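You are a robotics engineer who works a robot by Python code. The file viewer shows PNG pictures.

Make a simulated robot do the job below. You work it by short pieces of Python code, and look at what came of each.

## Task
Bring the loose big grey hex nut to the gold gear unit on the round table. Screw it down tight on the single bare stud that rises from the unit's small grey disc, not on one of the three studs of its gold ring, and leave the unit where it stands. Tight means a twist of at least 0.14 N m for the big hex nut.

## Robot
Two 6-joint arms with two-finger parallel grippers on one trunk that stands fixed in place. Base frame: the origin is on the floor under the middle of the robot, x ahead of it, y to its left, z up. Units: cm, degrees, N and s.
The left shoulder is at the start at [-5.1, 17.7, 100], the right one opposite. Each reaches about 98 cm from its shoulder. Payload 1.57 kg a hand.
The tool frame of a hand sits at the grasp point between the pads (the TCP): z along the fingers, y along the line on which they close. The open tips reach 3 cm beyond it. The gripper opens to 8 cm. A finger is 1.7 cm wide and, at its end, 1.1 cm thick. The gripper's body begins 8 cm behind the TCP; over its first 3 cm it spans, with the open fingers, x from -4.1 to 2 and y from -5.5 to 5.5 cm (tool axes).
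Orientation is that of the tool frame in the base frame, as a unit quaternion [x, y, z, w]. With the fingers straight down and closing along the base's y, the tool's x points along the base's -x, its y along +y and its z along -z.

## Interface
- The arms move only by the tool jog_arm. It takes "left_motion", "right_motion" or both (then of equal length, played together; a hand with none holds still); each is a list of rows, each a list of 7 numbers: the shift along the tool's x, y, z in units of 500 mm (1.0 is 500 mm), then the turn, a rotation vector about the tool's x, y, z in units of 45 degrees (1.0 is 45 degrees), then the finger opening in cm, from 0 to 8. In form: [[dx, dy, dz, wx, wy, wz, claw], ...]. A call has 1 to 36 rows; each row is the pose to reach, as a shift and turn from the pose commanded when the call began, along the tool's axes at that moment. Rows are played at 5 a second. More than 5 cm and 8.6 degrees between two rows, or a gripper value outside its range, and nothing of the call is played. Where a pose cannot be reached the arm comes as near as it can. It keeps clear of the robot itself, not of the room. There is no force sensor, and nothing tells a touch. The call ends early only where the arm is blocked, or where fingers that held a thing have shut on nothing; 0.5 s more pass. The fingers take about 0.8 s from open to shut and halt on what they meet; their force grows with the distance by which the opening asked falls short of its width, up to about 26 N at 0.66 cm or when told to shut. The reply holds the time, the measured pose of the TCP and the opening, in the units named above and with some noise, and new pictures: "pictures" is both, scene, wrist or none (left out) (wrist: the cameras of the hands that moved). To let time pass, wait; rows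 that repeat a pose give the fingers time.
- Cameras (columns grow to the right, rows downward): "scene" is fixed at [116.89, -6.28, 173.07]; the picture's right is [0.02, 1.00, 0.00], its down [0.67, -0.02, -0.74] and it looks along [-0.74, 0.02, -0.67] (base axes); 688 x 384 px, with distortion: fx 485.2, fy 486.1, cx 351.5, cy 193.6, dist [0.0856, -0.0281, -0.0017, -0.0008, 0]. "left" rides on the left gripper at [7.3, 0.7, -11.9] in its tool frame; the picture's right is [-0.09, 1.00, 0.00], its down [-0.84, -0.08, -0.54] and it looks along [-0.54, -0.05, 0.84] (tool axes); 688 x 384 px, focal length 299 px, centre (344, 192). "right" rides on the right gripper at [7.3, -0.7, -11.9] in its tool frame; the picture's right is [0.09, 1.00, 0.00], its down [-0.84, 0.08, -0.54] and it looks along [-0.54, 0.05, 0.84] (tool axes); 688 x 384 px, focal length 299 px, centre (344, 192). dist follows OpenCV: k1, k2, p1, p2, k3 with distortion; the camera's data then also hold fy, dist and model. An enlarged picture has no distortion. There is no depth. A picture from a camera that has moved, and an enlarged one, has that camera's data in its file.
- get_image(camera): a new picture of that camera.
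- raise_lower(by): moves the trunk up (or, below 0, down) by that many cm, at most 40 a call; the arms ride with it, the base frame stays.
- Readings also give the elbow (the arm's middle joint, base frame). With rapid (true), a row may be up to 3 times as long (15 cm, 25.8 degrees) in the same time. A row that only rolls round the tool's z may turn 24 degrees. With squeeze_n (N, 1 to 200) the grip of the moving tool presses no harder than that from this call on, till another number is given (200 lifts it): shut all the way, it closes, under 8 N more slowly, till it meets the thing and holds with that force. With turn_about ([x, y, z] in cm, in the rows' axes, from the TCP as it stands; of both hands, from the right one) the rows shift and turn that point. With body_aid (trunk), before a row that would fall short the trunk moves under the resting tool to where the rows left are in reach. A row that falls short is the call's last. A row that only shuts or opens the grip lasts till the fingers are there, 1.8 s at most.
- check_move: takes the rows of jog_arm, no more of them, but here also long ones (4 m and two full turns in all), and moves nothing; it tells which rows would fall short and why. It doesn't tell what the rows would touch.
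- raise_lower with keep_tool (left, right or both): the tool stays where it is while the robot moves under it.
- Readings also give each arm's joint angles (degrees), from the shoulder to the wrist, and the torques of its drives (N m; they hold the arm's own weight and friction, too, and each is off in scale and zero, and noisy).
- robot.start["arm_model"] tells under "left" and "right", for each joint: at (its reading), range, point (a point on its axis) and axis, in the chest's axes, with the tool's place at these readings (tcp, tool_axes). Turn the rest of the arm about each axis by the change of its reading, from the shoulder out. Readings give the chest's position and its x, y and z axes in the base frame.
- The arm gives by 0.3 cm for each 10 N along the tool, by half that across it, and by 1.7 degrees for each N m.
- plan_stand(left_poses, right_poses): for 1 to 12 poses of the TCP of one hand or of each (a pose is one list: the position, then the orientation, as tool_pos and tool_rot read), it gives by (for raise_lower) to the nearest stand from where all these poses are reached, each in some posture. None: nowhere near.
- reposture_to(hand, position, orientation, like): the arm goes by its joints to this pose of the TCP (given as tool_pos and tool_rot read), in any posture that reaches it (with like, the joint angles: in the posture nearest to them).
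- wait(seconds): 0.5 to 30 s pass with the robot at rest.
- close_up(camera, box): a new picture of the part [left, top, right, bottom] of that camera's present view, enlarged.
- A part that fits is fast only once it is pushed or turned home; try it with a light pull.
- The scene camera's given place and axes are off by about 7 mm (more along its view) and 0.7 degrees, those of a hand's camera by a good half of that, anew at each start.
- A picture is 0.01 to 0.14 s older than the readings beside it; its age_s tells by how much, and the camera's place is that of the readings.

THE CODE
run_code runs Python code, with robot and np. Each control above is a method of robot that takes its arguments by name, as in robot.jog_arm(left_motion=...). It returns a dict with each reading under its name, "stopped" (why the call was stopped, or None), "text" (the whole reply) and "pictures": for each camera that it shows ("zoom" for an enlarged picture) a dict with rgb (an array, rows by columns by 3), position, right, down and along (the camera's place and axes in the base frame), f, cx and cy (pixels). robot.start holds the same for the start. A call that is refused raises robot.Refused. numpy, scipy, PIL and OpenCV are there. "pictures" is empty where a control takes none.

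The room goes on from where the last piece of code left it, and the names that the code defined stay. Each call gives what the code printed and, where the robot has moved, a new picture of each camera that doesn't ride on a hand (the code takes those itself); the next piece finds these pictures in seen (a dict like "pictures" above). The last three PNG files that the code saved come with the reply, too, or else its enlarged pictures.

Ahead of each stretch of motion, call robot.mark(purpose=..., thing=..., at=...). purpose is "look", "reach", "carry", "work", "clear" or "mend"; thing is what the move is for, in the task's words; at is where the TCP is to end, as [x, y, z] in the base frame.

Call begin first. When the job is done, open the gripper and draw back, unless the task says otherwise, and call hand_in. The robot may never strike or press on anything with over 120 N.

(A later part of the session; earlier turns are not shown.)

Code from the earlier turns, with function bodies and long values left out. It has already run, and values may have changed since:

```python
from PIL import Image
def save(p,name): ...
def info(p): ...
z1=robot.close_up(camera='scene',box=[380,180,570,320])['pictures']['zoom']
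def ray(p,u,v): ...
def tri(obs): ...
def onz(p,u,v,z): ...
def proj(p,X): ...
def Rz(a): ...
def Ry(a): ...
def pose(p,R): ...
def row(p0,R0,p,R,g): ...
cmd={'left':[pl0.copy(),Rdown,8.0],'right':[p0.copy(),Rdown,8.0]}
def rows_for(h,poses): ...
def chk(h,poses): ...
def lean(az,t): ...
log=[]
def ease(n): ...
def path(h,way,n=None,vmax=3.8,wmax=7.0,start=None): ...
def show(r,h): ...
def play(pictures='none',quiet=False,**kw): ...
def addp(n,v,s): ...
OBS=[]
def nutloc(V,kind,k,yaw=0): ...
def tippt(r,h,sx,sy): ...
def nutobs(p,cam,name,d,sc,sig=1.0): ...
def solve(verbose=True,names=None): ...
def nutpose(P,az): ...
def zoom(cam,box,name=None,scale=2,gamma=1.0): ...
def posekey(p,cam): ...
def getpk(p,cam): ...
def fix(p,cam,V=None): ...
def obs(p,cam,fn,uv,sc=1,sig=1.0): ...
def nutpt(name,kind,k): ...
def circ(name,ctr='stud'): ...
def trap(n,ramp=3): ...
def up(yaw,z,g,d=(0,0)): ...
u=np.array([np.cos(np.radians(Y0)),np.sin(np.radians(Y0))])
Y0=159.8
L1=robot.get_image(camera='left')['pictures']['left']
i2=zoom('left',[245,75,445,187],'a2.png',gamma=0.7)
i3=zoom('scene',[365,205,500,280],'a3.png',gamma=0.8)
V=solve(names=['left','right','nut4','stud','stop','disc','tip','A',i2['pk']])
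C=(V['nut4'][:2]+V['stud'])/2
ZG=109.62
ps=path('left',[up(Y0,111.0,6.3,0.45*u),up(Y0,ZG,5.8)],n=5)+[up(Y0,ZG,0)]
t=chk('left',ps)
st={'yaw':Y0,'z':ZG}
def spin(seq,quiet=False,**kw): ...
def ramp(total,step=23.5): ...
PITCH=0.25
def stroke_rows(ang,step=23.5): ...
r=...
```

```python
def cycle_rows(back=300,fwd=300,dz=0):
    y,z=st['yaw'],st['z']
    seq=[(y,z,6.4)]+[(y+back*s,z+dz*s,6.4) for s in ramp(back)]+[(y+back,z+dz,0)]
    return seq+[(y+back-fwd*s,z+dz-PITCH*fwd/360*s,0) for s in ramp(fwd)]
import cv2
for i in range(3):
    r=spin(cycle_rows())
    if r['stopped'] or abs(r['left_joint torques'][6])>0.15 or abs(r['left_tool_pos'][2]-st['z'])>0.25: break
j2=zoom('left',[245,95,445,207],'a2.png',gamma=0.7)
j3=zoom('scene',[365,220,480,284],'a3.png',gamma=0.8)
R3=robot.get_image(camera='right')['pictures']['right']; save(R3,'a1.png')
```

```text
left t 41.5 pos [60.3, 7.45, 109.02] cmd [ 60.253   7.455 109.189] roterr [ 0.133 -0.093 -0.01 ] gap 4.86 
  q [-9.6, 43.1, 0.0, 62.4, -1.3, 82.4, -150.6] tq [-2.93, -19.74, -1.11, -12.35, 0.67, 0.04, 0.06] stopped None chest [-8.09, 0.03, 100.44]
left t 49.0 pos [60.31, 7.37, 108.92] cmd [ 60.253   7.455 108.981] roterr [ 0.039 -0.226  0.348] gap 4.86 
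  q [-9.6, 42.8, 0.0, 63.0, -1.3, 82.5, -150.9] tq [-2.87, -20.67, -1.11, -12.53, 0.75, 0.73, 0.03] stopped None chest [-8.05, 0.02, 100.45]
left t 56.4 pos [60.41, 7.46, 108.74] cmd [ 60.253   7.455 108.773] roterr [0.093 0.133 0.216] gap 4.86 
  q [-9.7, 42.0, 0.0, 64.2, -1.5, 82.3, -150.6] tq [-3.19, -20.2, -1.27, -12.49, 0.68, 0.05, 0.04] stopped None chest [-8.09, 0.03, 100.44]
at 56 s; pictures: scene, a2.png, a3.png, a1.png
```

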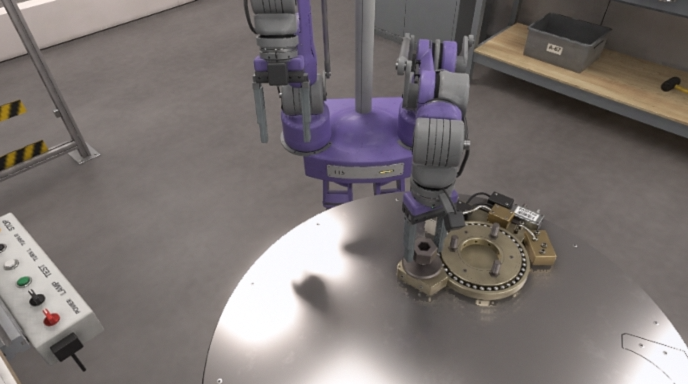

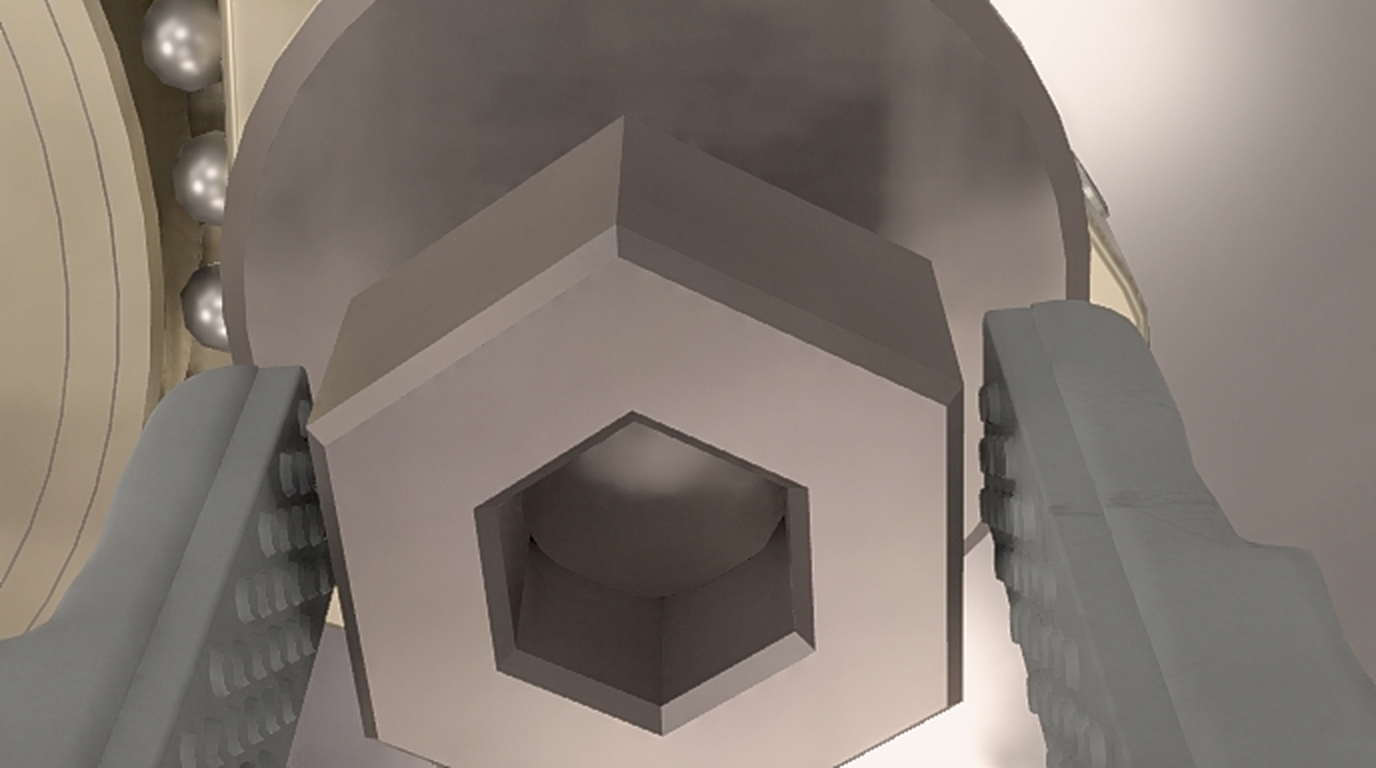

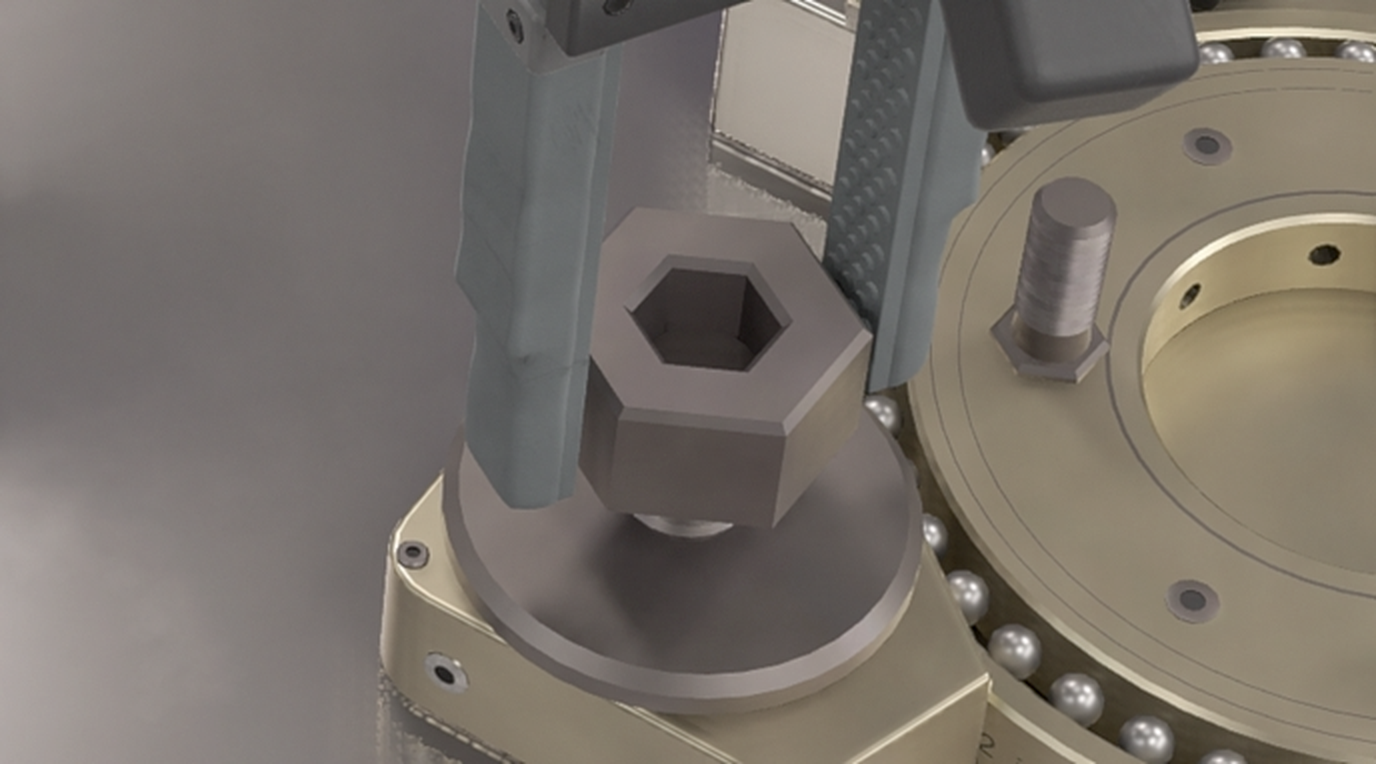

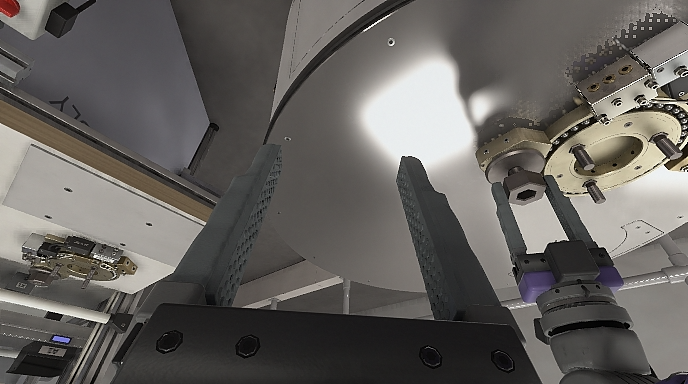

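```python
ims=[]
for i in range(6):
    r=spin(cycle_rows())
    ims.append(zoom('left',[245,95,445,207])['rgb'])
    if r['stopped'] or abs(r['left_joint torques'][6])>0.15 or abs(r['left_tool_pos'][2]-st['z'])>0.25 or abs(r['left_finger_gap']-4.86)>0.08: break
while len(ims)<6: ims.append(ims[-1]*0)
Image.fromarray(np.vstack([np.hstack(ims[i:i+2]) for i in (0,2,4)])).save('a2.png')
j3=zoom('scene',[365,220,480,284],'a3.png',gamma=0.8)
j1=zoom('right',[440,125,600,214],'a1.png',gamma=0.8)
```

```text
left t 63.8 pos [60.35, 7.49, 108.4] cmd [ 60.253   7.455 108.564] roterr [ 0.133 -0.093  0.216] gap 4.84 
  q [-9.6, 42.1, 0.0, 64.5, -1.4, 82.4, -150.7] tq [-3.09, -20.12, -1.52, -12.63, 0.72, 0.76, 0.03] stopped None chest [-8.06, 0.03, 100.45]
left t 71.3 pos [60.41, 7.45, 108.25] cmd [ 60.253   7.455 108.356] roterr [ 0.059 -0.339  0.461] gap 4.84 
  q [-9.6, 42.0, 0.0, 65.0, -1.3, 82.5, -150.9] tq [-3.24, -20.11, -1.36, -12.74, 0.74, 0.02, 0.04] stopped None chest [-8.09, 0.03, 100.44]
left t 78.9 pos [60.2, 7.42, 107.99] cmd [ 60.253   7.455 108.148] roterr [-0.113 -0.02   0.216] gap 4.84 
  q [-9.5, 41.2, 0.0, 66.0, -1.2, 82.3, -150.8] tq [-3.22, -19.88, -1.19, -12.96, 0.82, 0.82, 0.08] stopped None chest [-8.05, 0.03, 100.45]
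left t 86.3 pos [60.3, 7.54, 107.88] cmd [ 60.253   7.455 107.939] roterr [-0.152  0.206  0.216] gap 4.84 
  q [-9.6, 40.8, 0.0, 66.7, -1.3, 82.1, -150.8] tq [-3.22, -20.77, -0.97, -12.92, 0.77, 0.84, 0.07] stopped None chest [-8.05, 0.03, 100.45]
left t 94.0 pos [60.31, 7.54, 107.54] cmd [ 60.253   7.455 107.731] roterr [0.    0.    0.461] gap 4.84 
  q [-9.5, 41.0, 0.0, 67.0, -1.2, 82.3, -151.0] tq [-3.35, -19.98, -1.41, -12.8, 0.7, -0.01, 0.03] stopped None chest [-8.09, 0.03, 100.44]
left t 101.4 pos [60.3, 7.52, 107.46] cmd [ 60.253   7.455 107.523] roterr [0.093 0.133 0.216] gap 4.84 
  q [-9.6, 40.7, 0.0, 67.6, -1.4, 82.3, -150.7] tq [-3.24, -20.18, -1.26, -12.85, 0.7, 0.73, 0.04] stopped None chest [-8.06, 0.02, 100.45]
at 101 s; pictures: scene, a2.png, a3.png, a1.png
```

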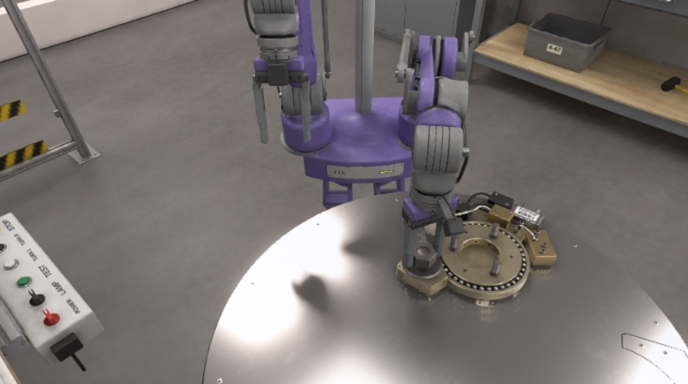

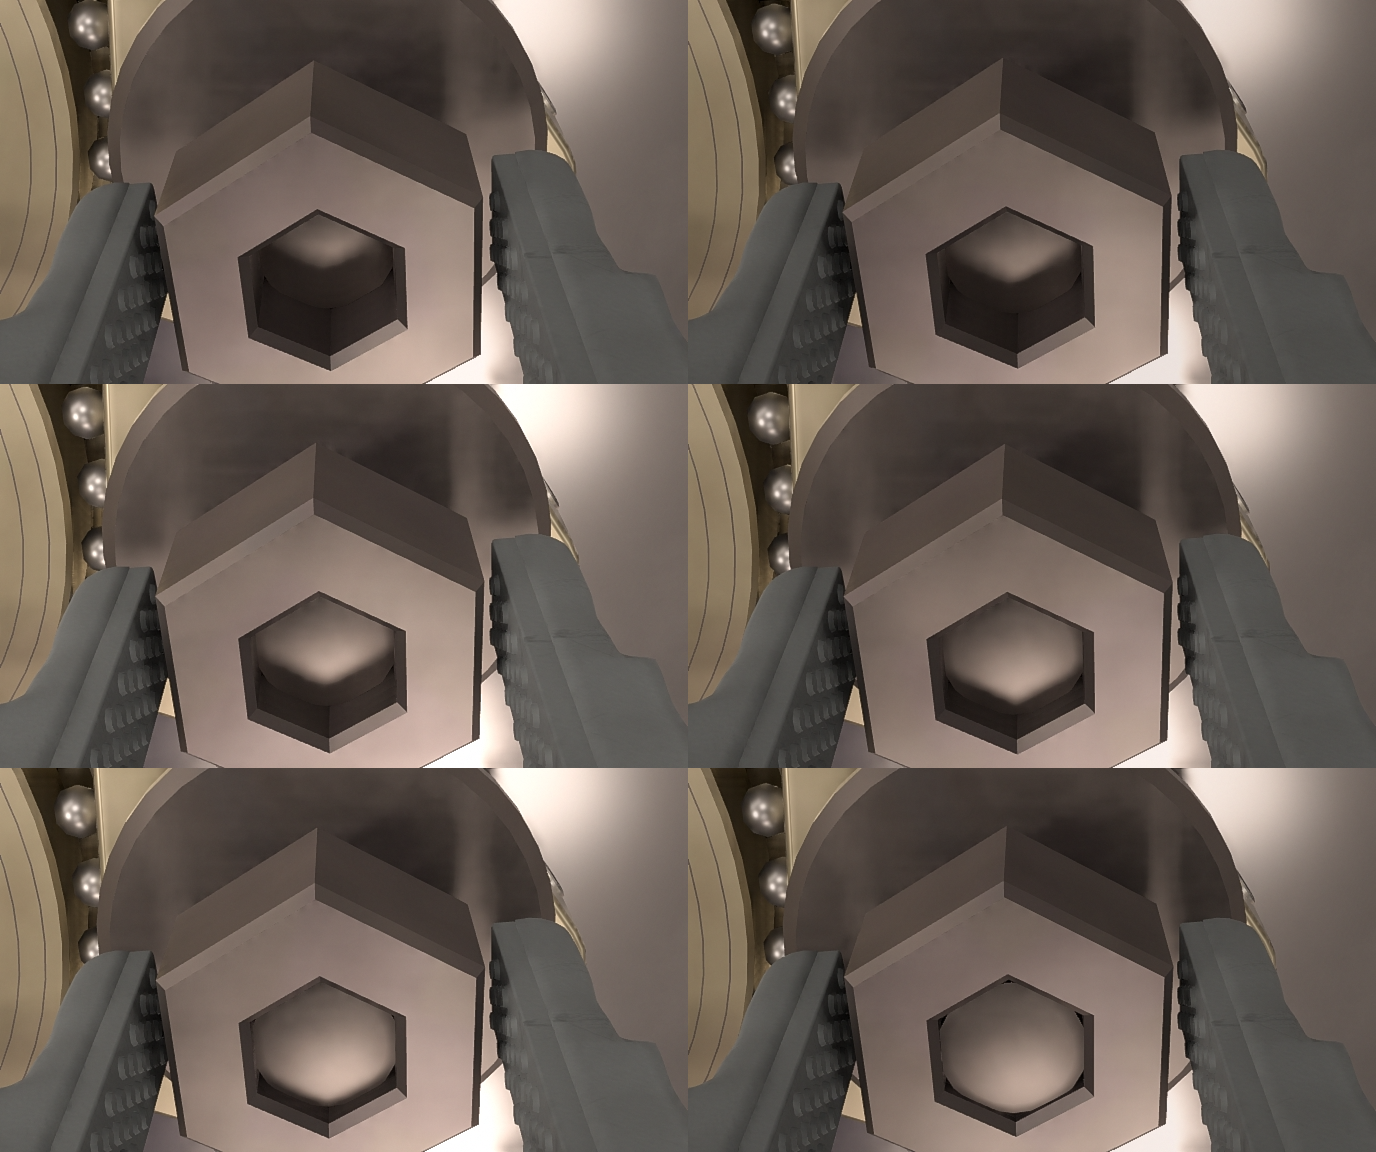

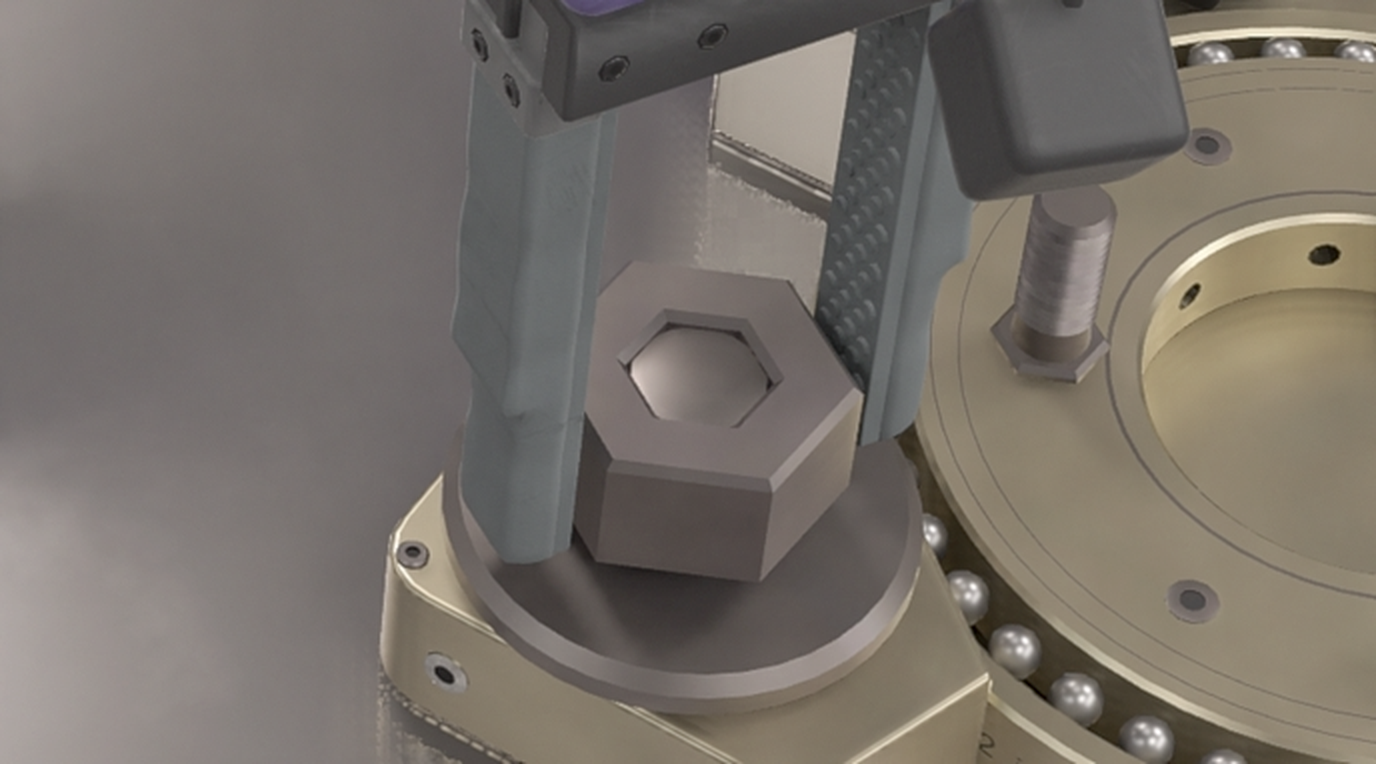

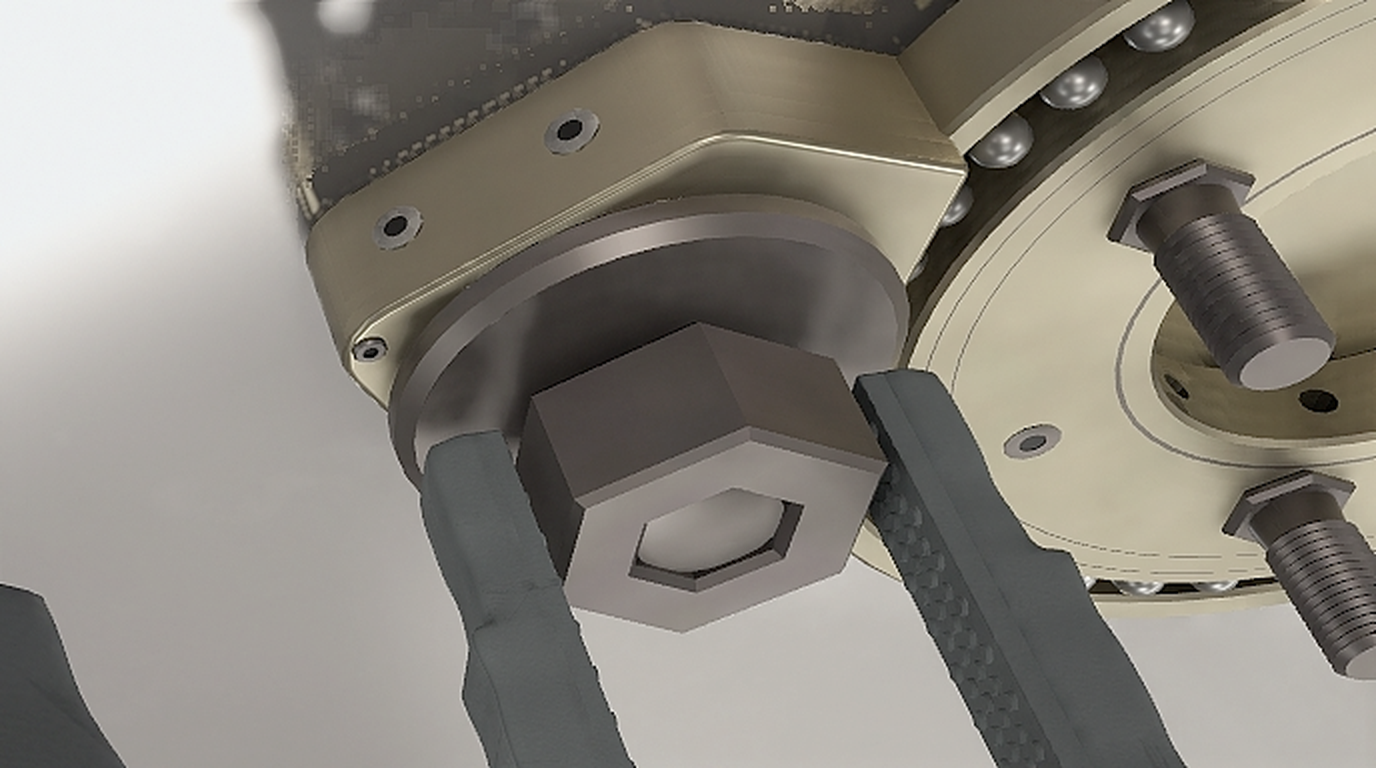

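```python
# nut yaw about 17.5 deg: k0 points to +x
addp('nut5',[60.25,7.46,104.2,17.5],[.05,.05,2,8])
nutobs(j3,'scene','nut5',dict(s0=(772,493),t0=(768,478),s5=(607,473),t5=(613,460),s1=(862,393),l0=(761,581),l5=(597,562),i0=(737,428),i1=(783,377),i2=(746,318),i3=(664,309),i4=(617,358)),2,1.3)
nutobs(j1,'right','nut5',dict(s3=(749,426),t3=(750,440),s4=(575,501),t4=(585,510),s2=(888,463),l3=(699,322),l4=(531,397),l2=(834,358),i0=(695,592),i5=(628,576),i1=(784,559),i2=(803,505),t0=(683,632)),2,1.3)
for uv in [(415,440),(440,372),(530,299),(640,253),(740,236),(830,252),(885,295),(897,340)]: obs(j1,'right',circ('disc'),uv,2,2)
obs(j1,'right',lambda V:V['s3'],(1033,442),2,1.5);obs(j1,'right',lambda V:V['A'],(1285,363),2,1.5)
V=solve(names=['nut4','nut5','stud','stop','disc','ng'])
print('gap left',V['nut5'][2]-V['disc'][0],'deg',(V['nut5'][2]-V['disc'][0])/PITCH*360)
r=spin(cycle_rows(back=298,fwd=298,dz=0.25),squeeze_n=9)
j2=zoom('left',[245,105,445,217],'a2.png',gamma=0.7,scale=1)
j3=zoom('scene',[365,220,480,284],'a3.png',gamma=0.8,scale=1)
```

```text
ng [2.446 2.4   0.153 0.147 1.115] +- [0.005 0.009 0.004 0.004 0.005]
stud [60.256  7.455] +- [0.026 0.021]
stop [106.366   1.015] +- [0.073 0.007]
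disc [103.625   3.455] +- [0.074 0.008]
nut4 [ 60.25    7.457 106.307 -19.958] +- [0.046 0.023 0.093 0.192]
nut5 [ 60.237   7.445 104.204  18.442] +- [0.028 0.021 0.077 0.27 ]
rms 0.5680476892928654 worst [(135, 1.8), (139, 1.8), (140, 1.6), (68, 1.6), (101, 1.6), (143, 1.5)]
gap left 0.5791840839962106 deg 834.0250809545432
left t 109.4 pos [60.29, 7.52, 107.49] cmd [ 60.253   7.455 107.566] roterr [-0.02   0.113  0.103] gap 4.88 
  q [-9.6, 40.6, 0.0, 67.7, -1.4, 82.2, -150.6] tq [-3.24, -19.64, -1.22, -13.03, 0.72, 0.08, 0.03] stopped None chest [-8.09, 0.03, 100.44]
at 109 s; pictures: scene, a2.png, a3.png
```

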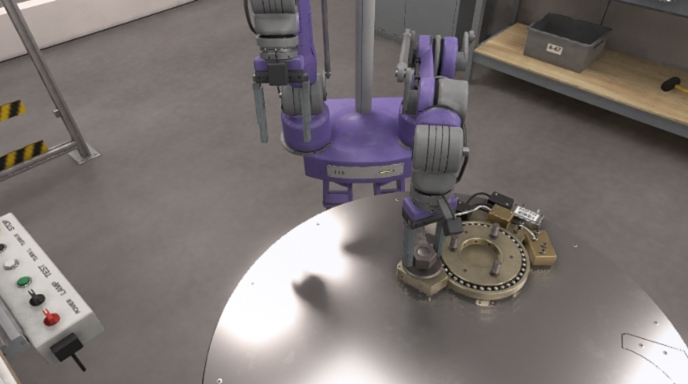

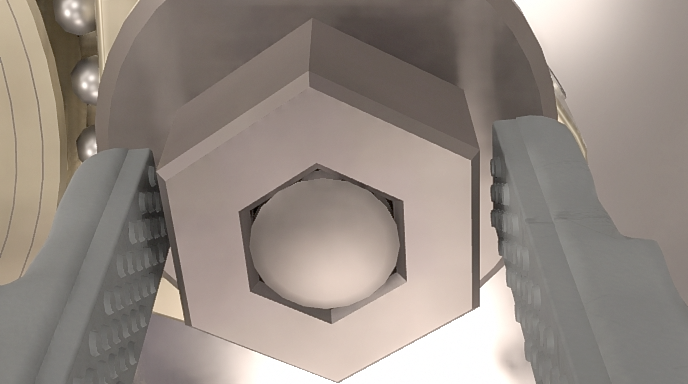

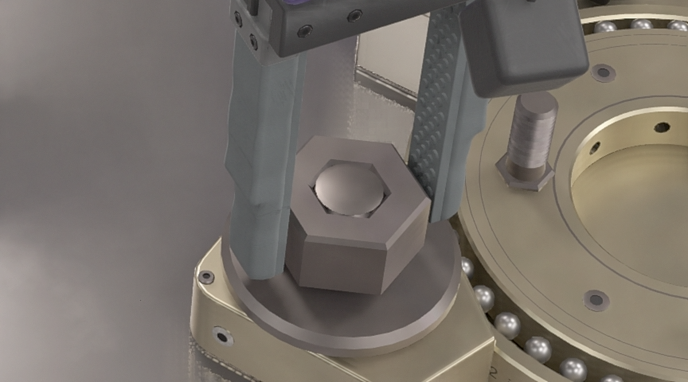

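```python
r=spin(cycle_rows())
j2=zoom('left',[245,105,445,217],'a2.png',gamma=0.7,scale=1)
j3=zoom('scene',[365,220,480,284],'a3.png',gamma=0.8,scale=2)
j1=zoom('right',[440,125,600,214],'a1.png',gamma=0.8)
```

```text
left t 118.0 pos [60.3, 7.46, 107.34] cmd [ 60.253   7.455 107.358] roterr [0.093 0.133 0.103] gap 4.88 
  q [-9.6, 40.4, 0.0, 68.2, -1.5, 82.2, -150.6] tq [-3.58, -20.41, -1.06, -12.5, 0.58, 0.68, -0.03] stopped None chest [-8.06, 0.02, 100.45]
at 118 s; pictures: scene, a2.png, a3.png, a1.png
```

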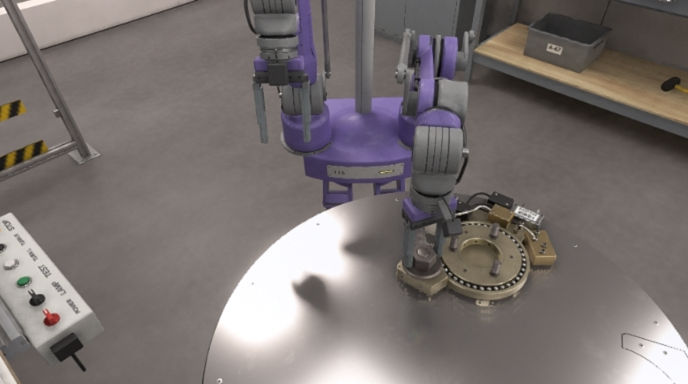

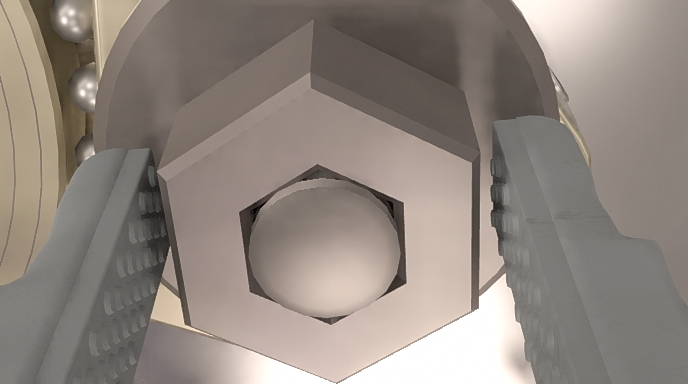

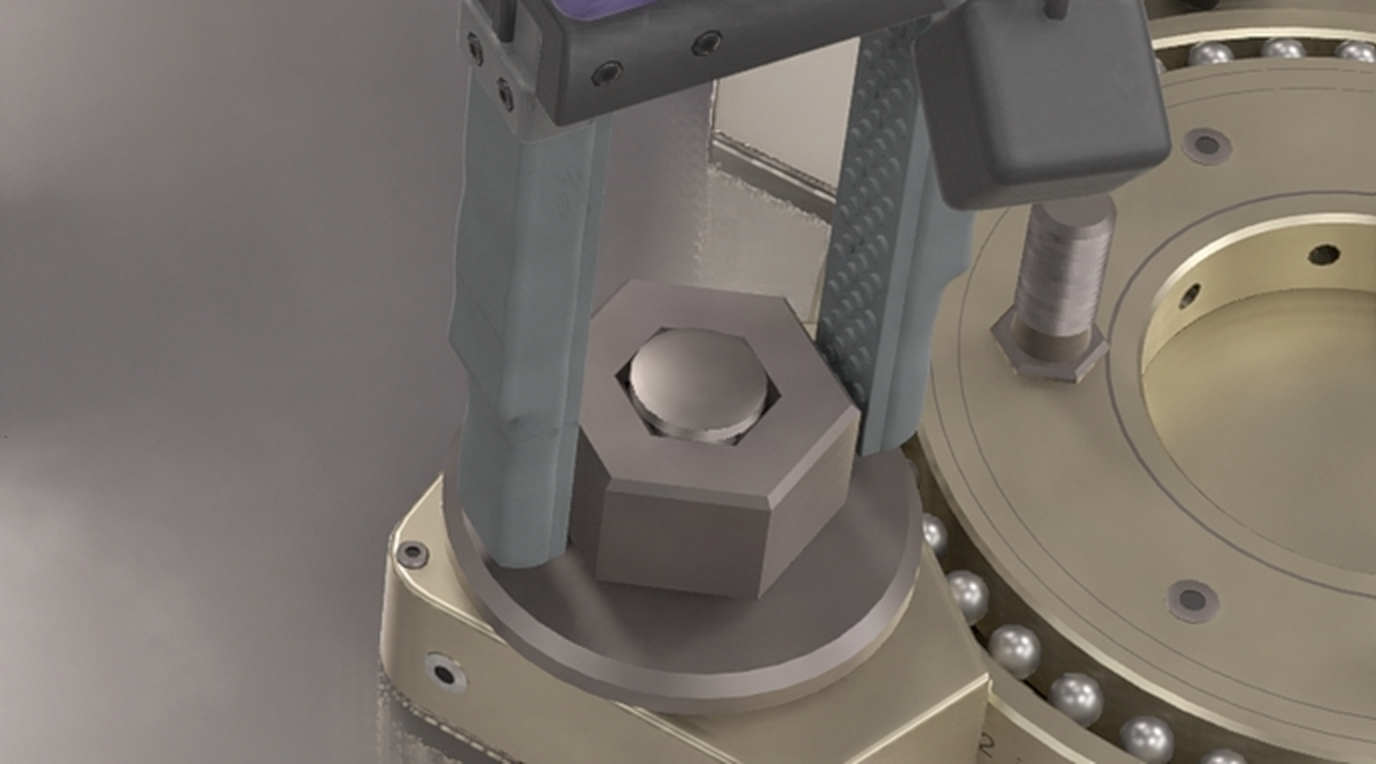

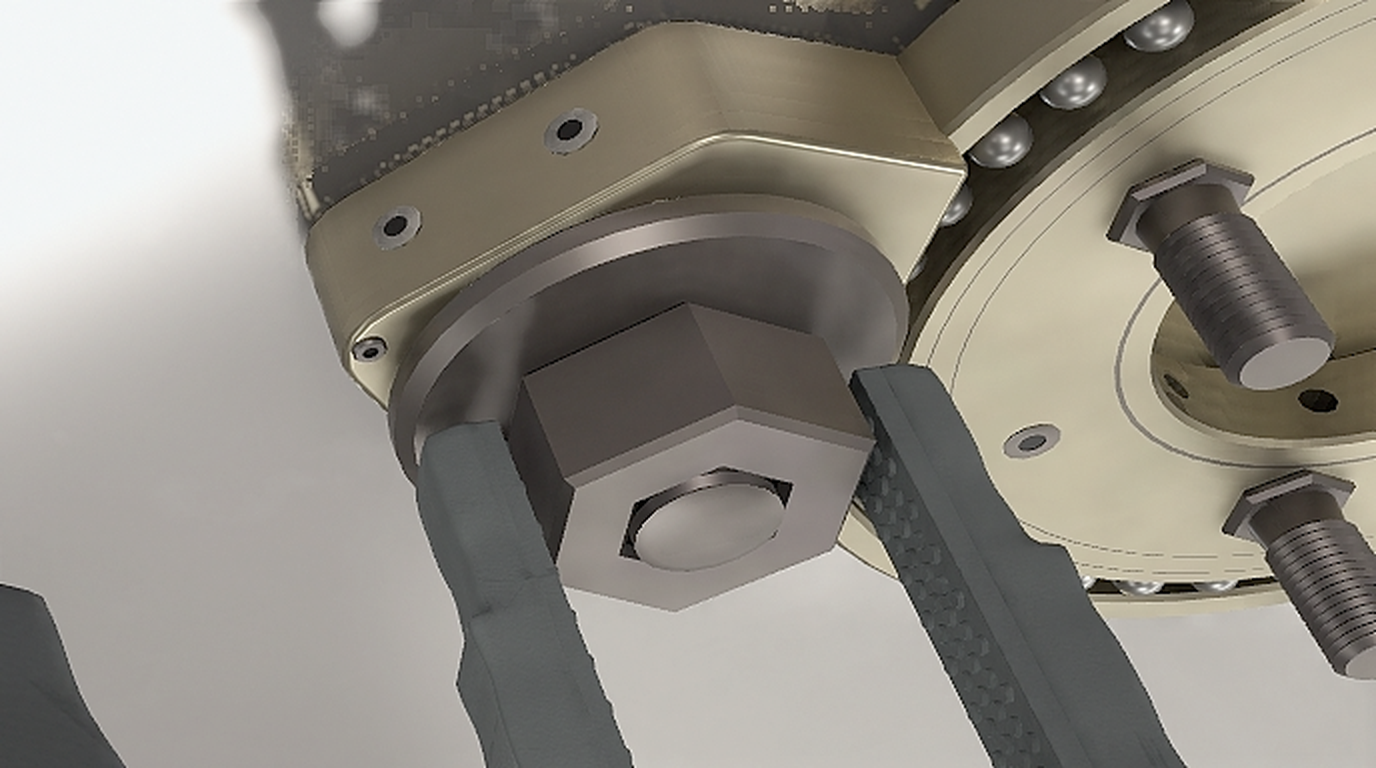

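```python
robot.mark(purpose='work',thing='tighten the big grey hex nut on its seat',at=[C[0],C[1],107.2])
r=spin(cycle_rows(back=299.5,fwd=200))
ims=[zoom('left',[245,105,445,217])['rgb']]
while not r['stopped'] and abs(r['left_joint torques'][6]-0.03)<0.11 and st['yaw']-25>-172:
    r=spin(stroke_rows(25,12)); print(st)
    ims.append(zoom('left',[245,105,445,217])['rgb'])
while len(ims)<6: ims.append(ims[-1]*0)
Image.fromarray(np.vstack([np.hstack(ims[i:i+2]) for i in (0,2,4)])).save('a2.png')
j3=zoom('scene',[365,220,480,284],'a3.png',gamma=0.8,scale=2)
j1=zoom('right',[440,125,600,214],'a1.png',gamma=0.8)
```

```text
left t 125.7 pos [60.32, 7.52, 107.09] cmd [ 60.253   7.455 107.219] roterr [ 0.041 -0.157  0.126] gap 4.88 
  q [-9.5, 40.3, 0.0, 68.5, -1.2, 82.2, -51.4] tq [-3.05, -19.5, -1.29, -12.92, 0.68, 0.12, 0.02] stopped None chest [-8.09, 0.03, 100.44]
left t 126.8 pos [60.36, 7.44, 107.05] cmd [ 60.253   7.455 107.201] roterr [ 0.    0.   -0.32] gap 4.87 
  q [-9.6, 40.3, 0.0, 68.5, -1.2, 82.2, -75.9] tq [-2.27, -20.46, -1.01, -13.01, 0.22, 0.58, -0.03] stopped None chest [-8.05, 0.01, 100.45]
{'yaw': np.float64(-85.69999999999999), 'z': np.float64(107.20125000000004)}
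left t 128.0 pos [60.34, 7.46, 107.03] cmd [ 60.253   7.455 107.184] roterr [-0.029 -0.159 -0.75 ] gap 4.8 
  q [-9.5, 40.4, 0.0, 68.5, -1.1, 82.3, -100.4] tq [-1.96, -19.83, -1.21, -13.11, -0.13, 0.03, -0.31] stopped None chest [-8.09, 0.0, 100.44]
{'yaw': np.float64(-110.69999999999999), 'z': np.float64(107.18388888888893)}
at 128 s; pictures: scene, a2.png, a3.png, a1.png
```

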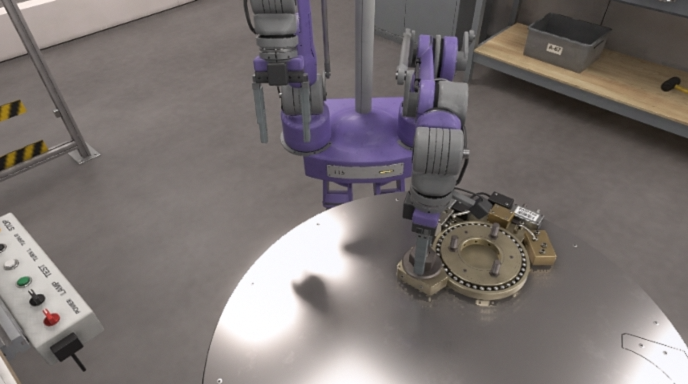

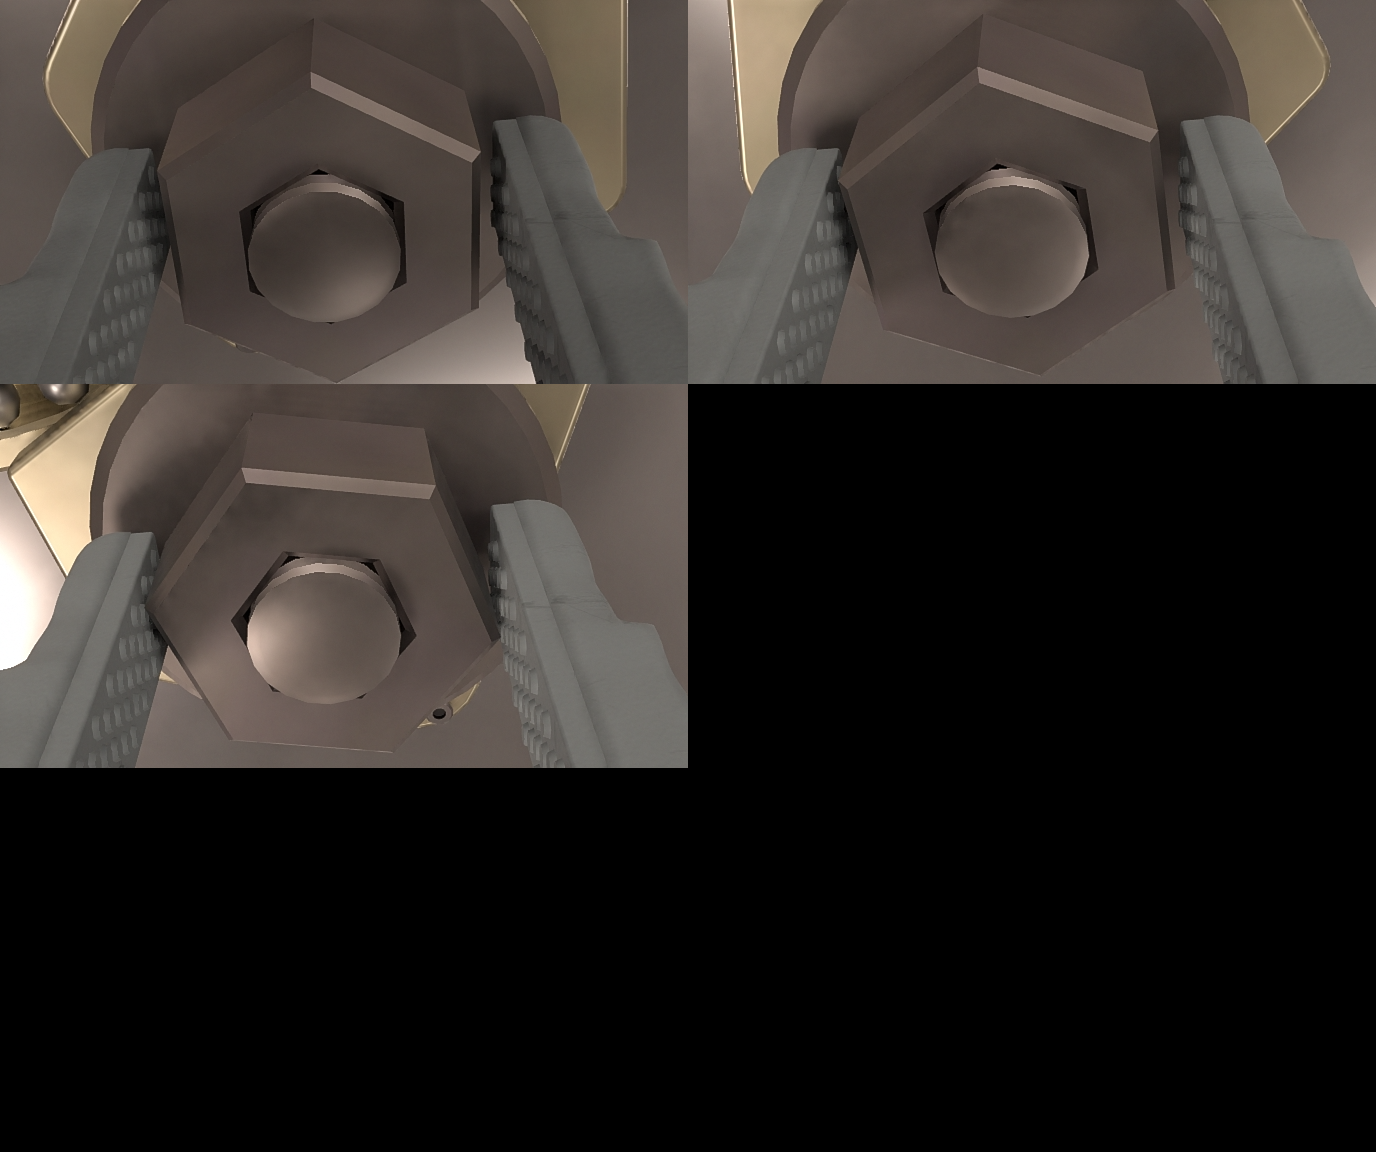

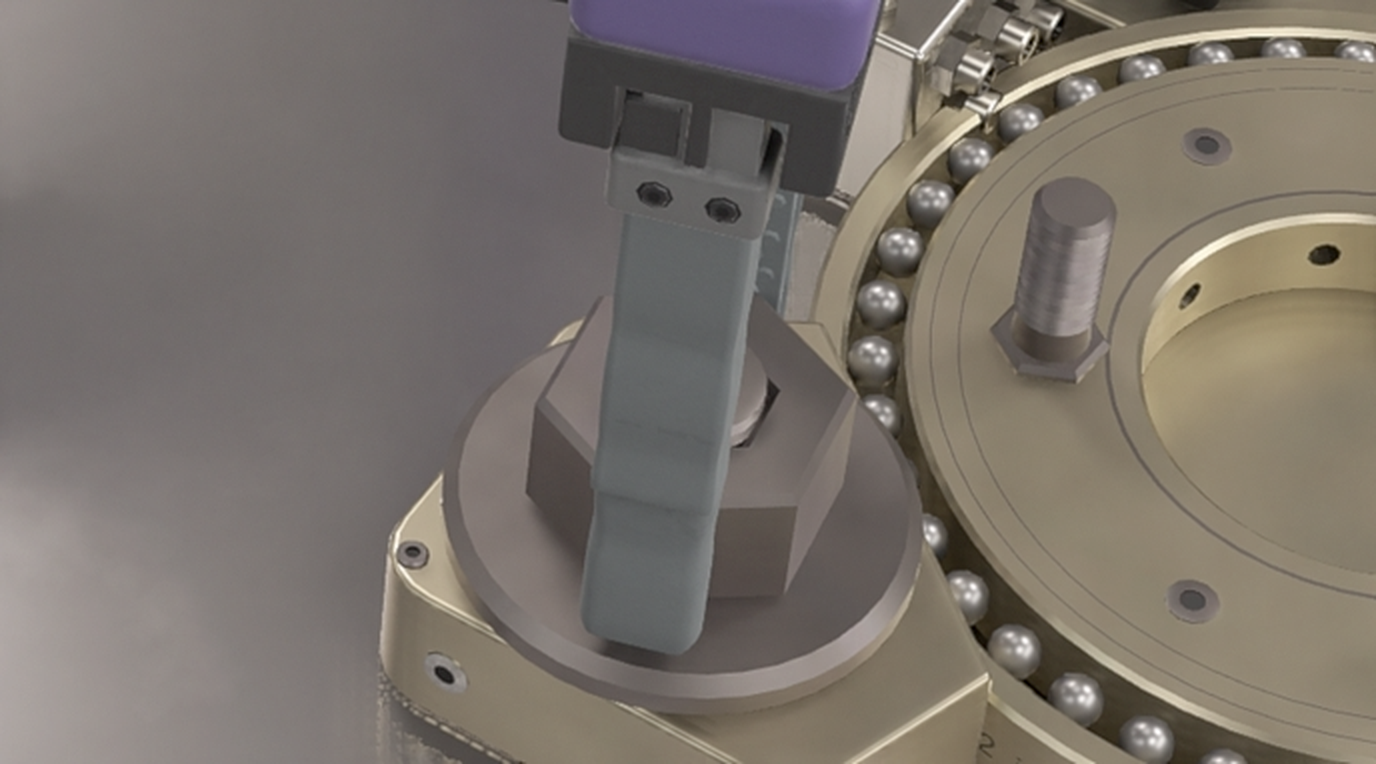

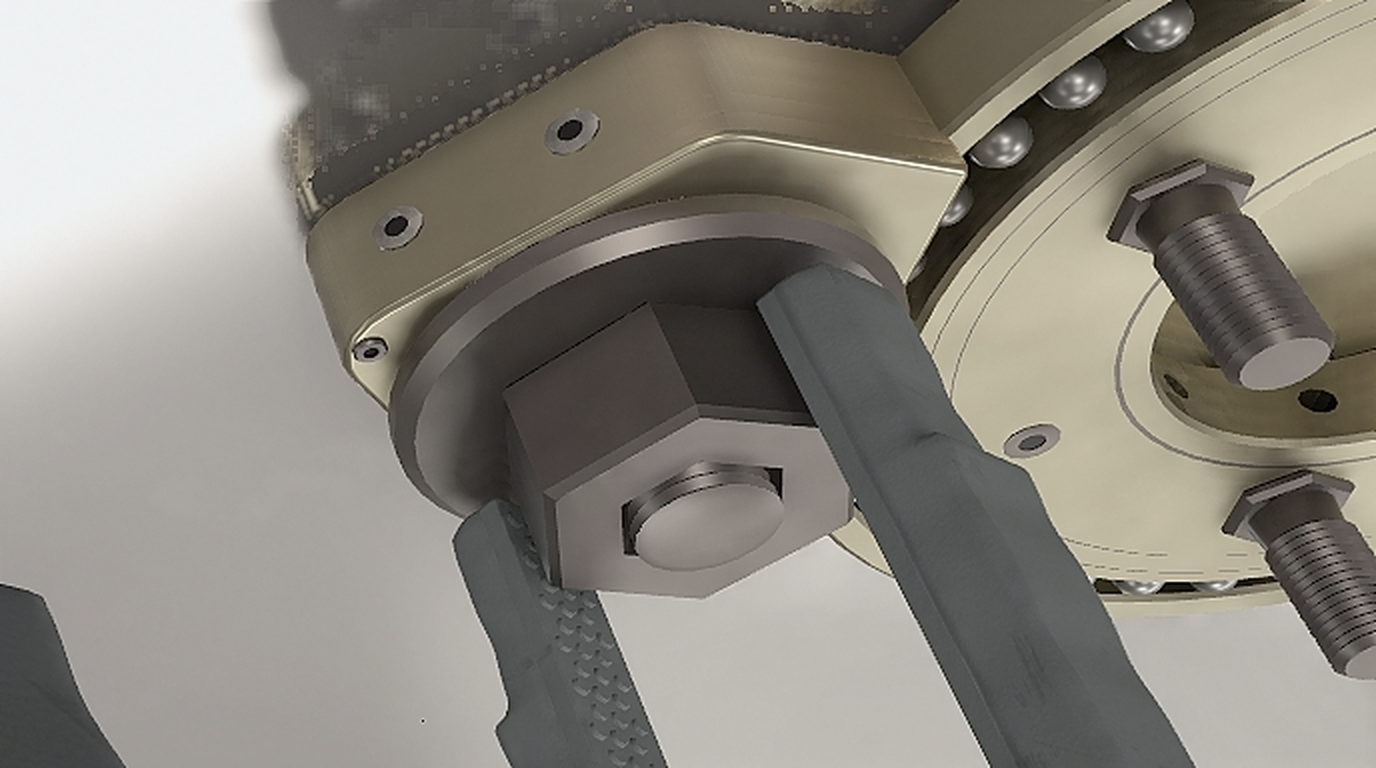

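```python
y,z=st['yaw'],st['z']
k3=j3;k1=j1
r=spin([(y-1,z,0),(y-3.5,z,0),(y-6.5,z,0),(y-9,z,0)],squeeze_n=14)
j3=zoom('scene',[365,220,480,284],'a3.png',gamma=0.8,scale=2)
j1=zoom('right',[440,125,600,214],'a1.png',gamma=0.8)
```

```text
left t 129.0 pos [60.33, 7.47, 107.04] cmd [ 60.253   7.455 107.184] roterr [ 0.016 -0.256 -0.782] gap 4.89 
  q [-9.5, 40.4, 0.0, 68.5, -1.1, 82.4, -109.4] tq [-2.22, -18.92, -1.37, -13.74, -0.05, 0.26, -0.29] stopped None chest [-8.09, 0.0, 100.44]
at 129 s; pictures: scene, a3.png, a1.png
```

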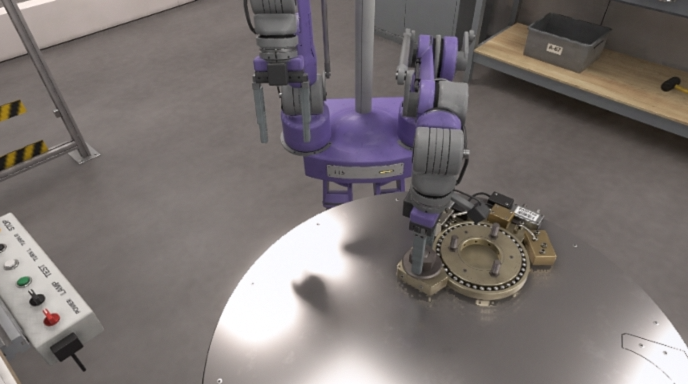

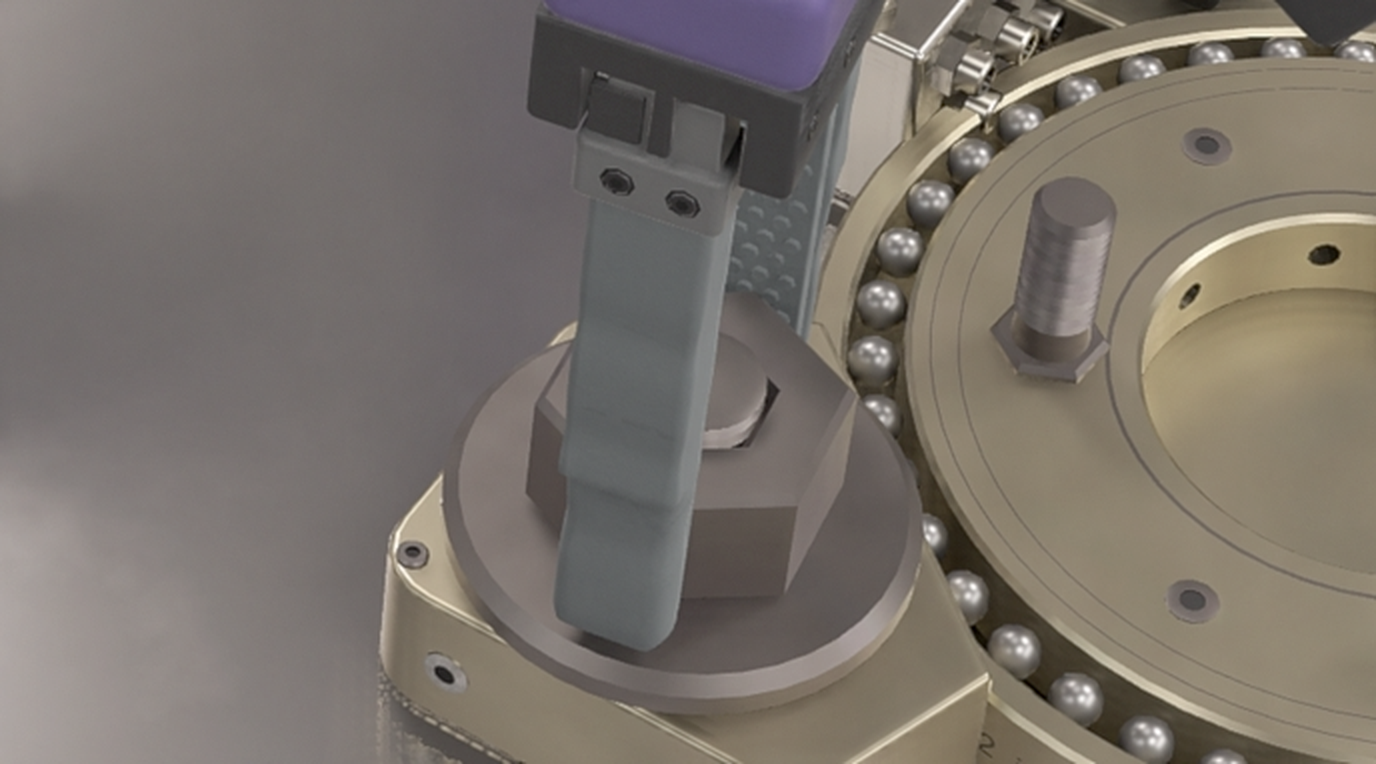

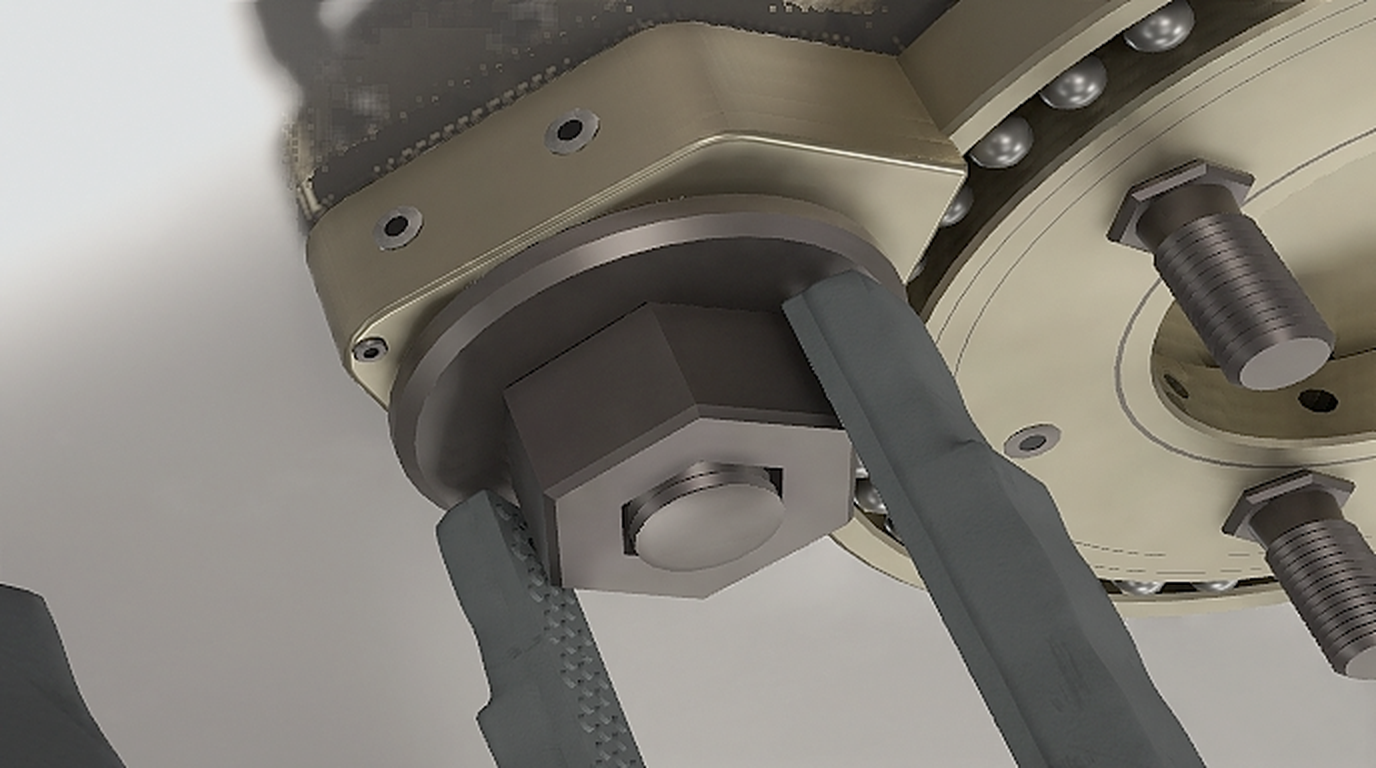

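```python
y,z=st['yaw'],st['z']
s0=up(y,z,7.0)
ps=[s0]+path('left',[up(y,110.6,7.0,(-0.2,0.05)),up(y,116,8,(-3.8,1.5)),up(y,123,8,(-13,11))],start=s0,vmax=3.2)
t=chk('left',ps); print(len(ps),t)
if t.startswith('every'):
    robot.mark(purpose='clear',thing='big grey hex nut, tight on the stud',at=[float(x) for x in ps[-1][0]])
    r=play(left=ps)
    m3=zoom('scene',[365,220,480,284],'a3.png',gamma=0.8,scale=2)
    m1=zoom('right',[440,125,600,214],'a1.png',gamma=0.8)
    m2=zoom('scene',[380,180,570,320])
    Image.fromarray(np.hstack([z1['rgb'],m2['rgb']])).save('a2.png')
```

```text
14 every row is in reach
left t 132.7 pos [47.29, 18.58, 122.81] cmd [ 47.253  18.455 123.   ] roterr [-0.026 -0.412 -0.114] gap 7.97 
  q [1.1, 17.6, 0.0, 53.5, 0.4, 82.3, -120.7] tq [-1.17, -14.32, -1.15, -11.25, -0.08, 0.16, 0.01] stopped None chest [-8.08, 0.0, 100.44]
at 133 s; pictures: scene, a3.png, a1.png, a2.png
```

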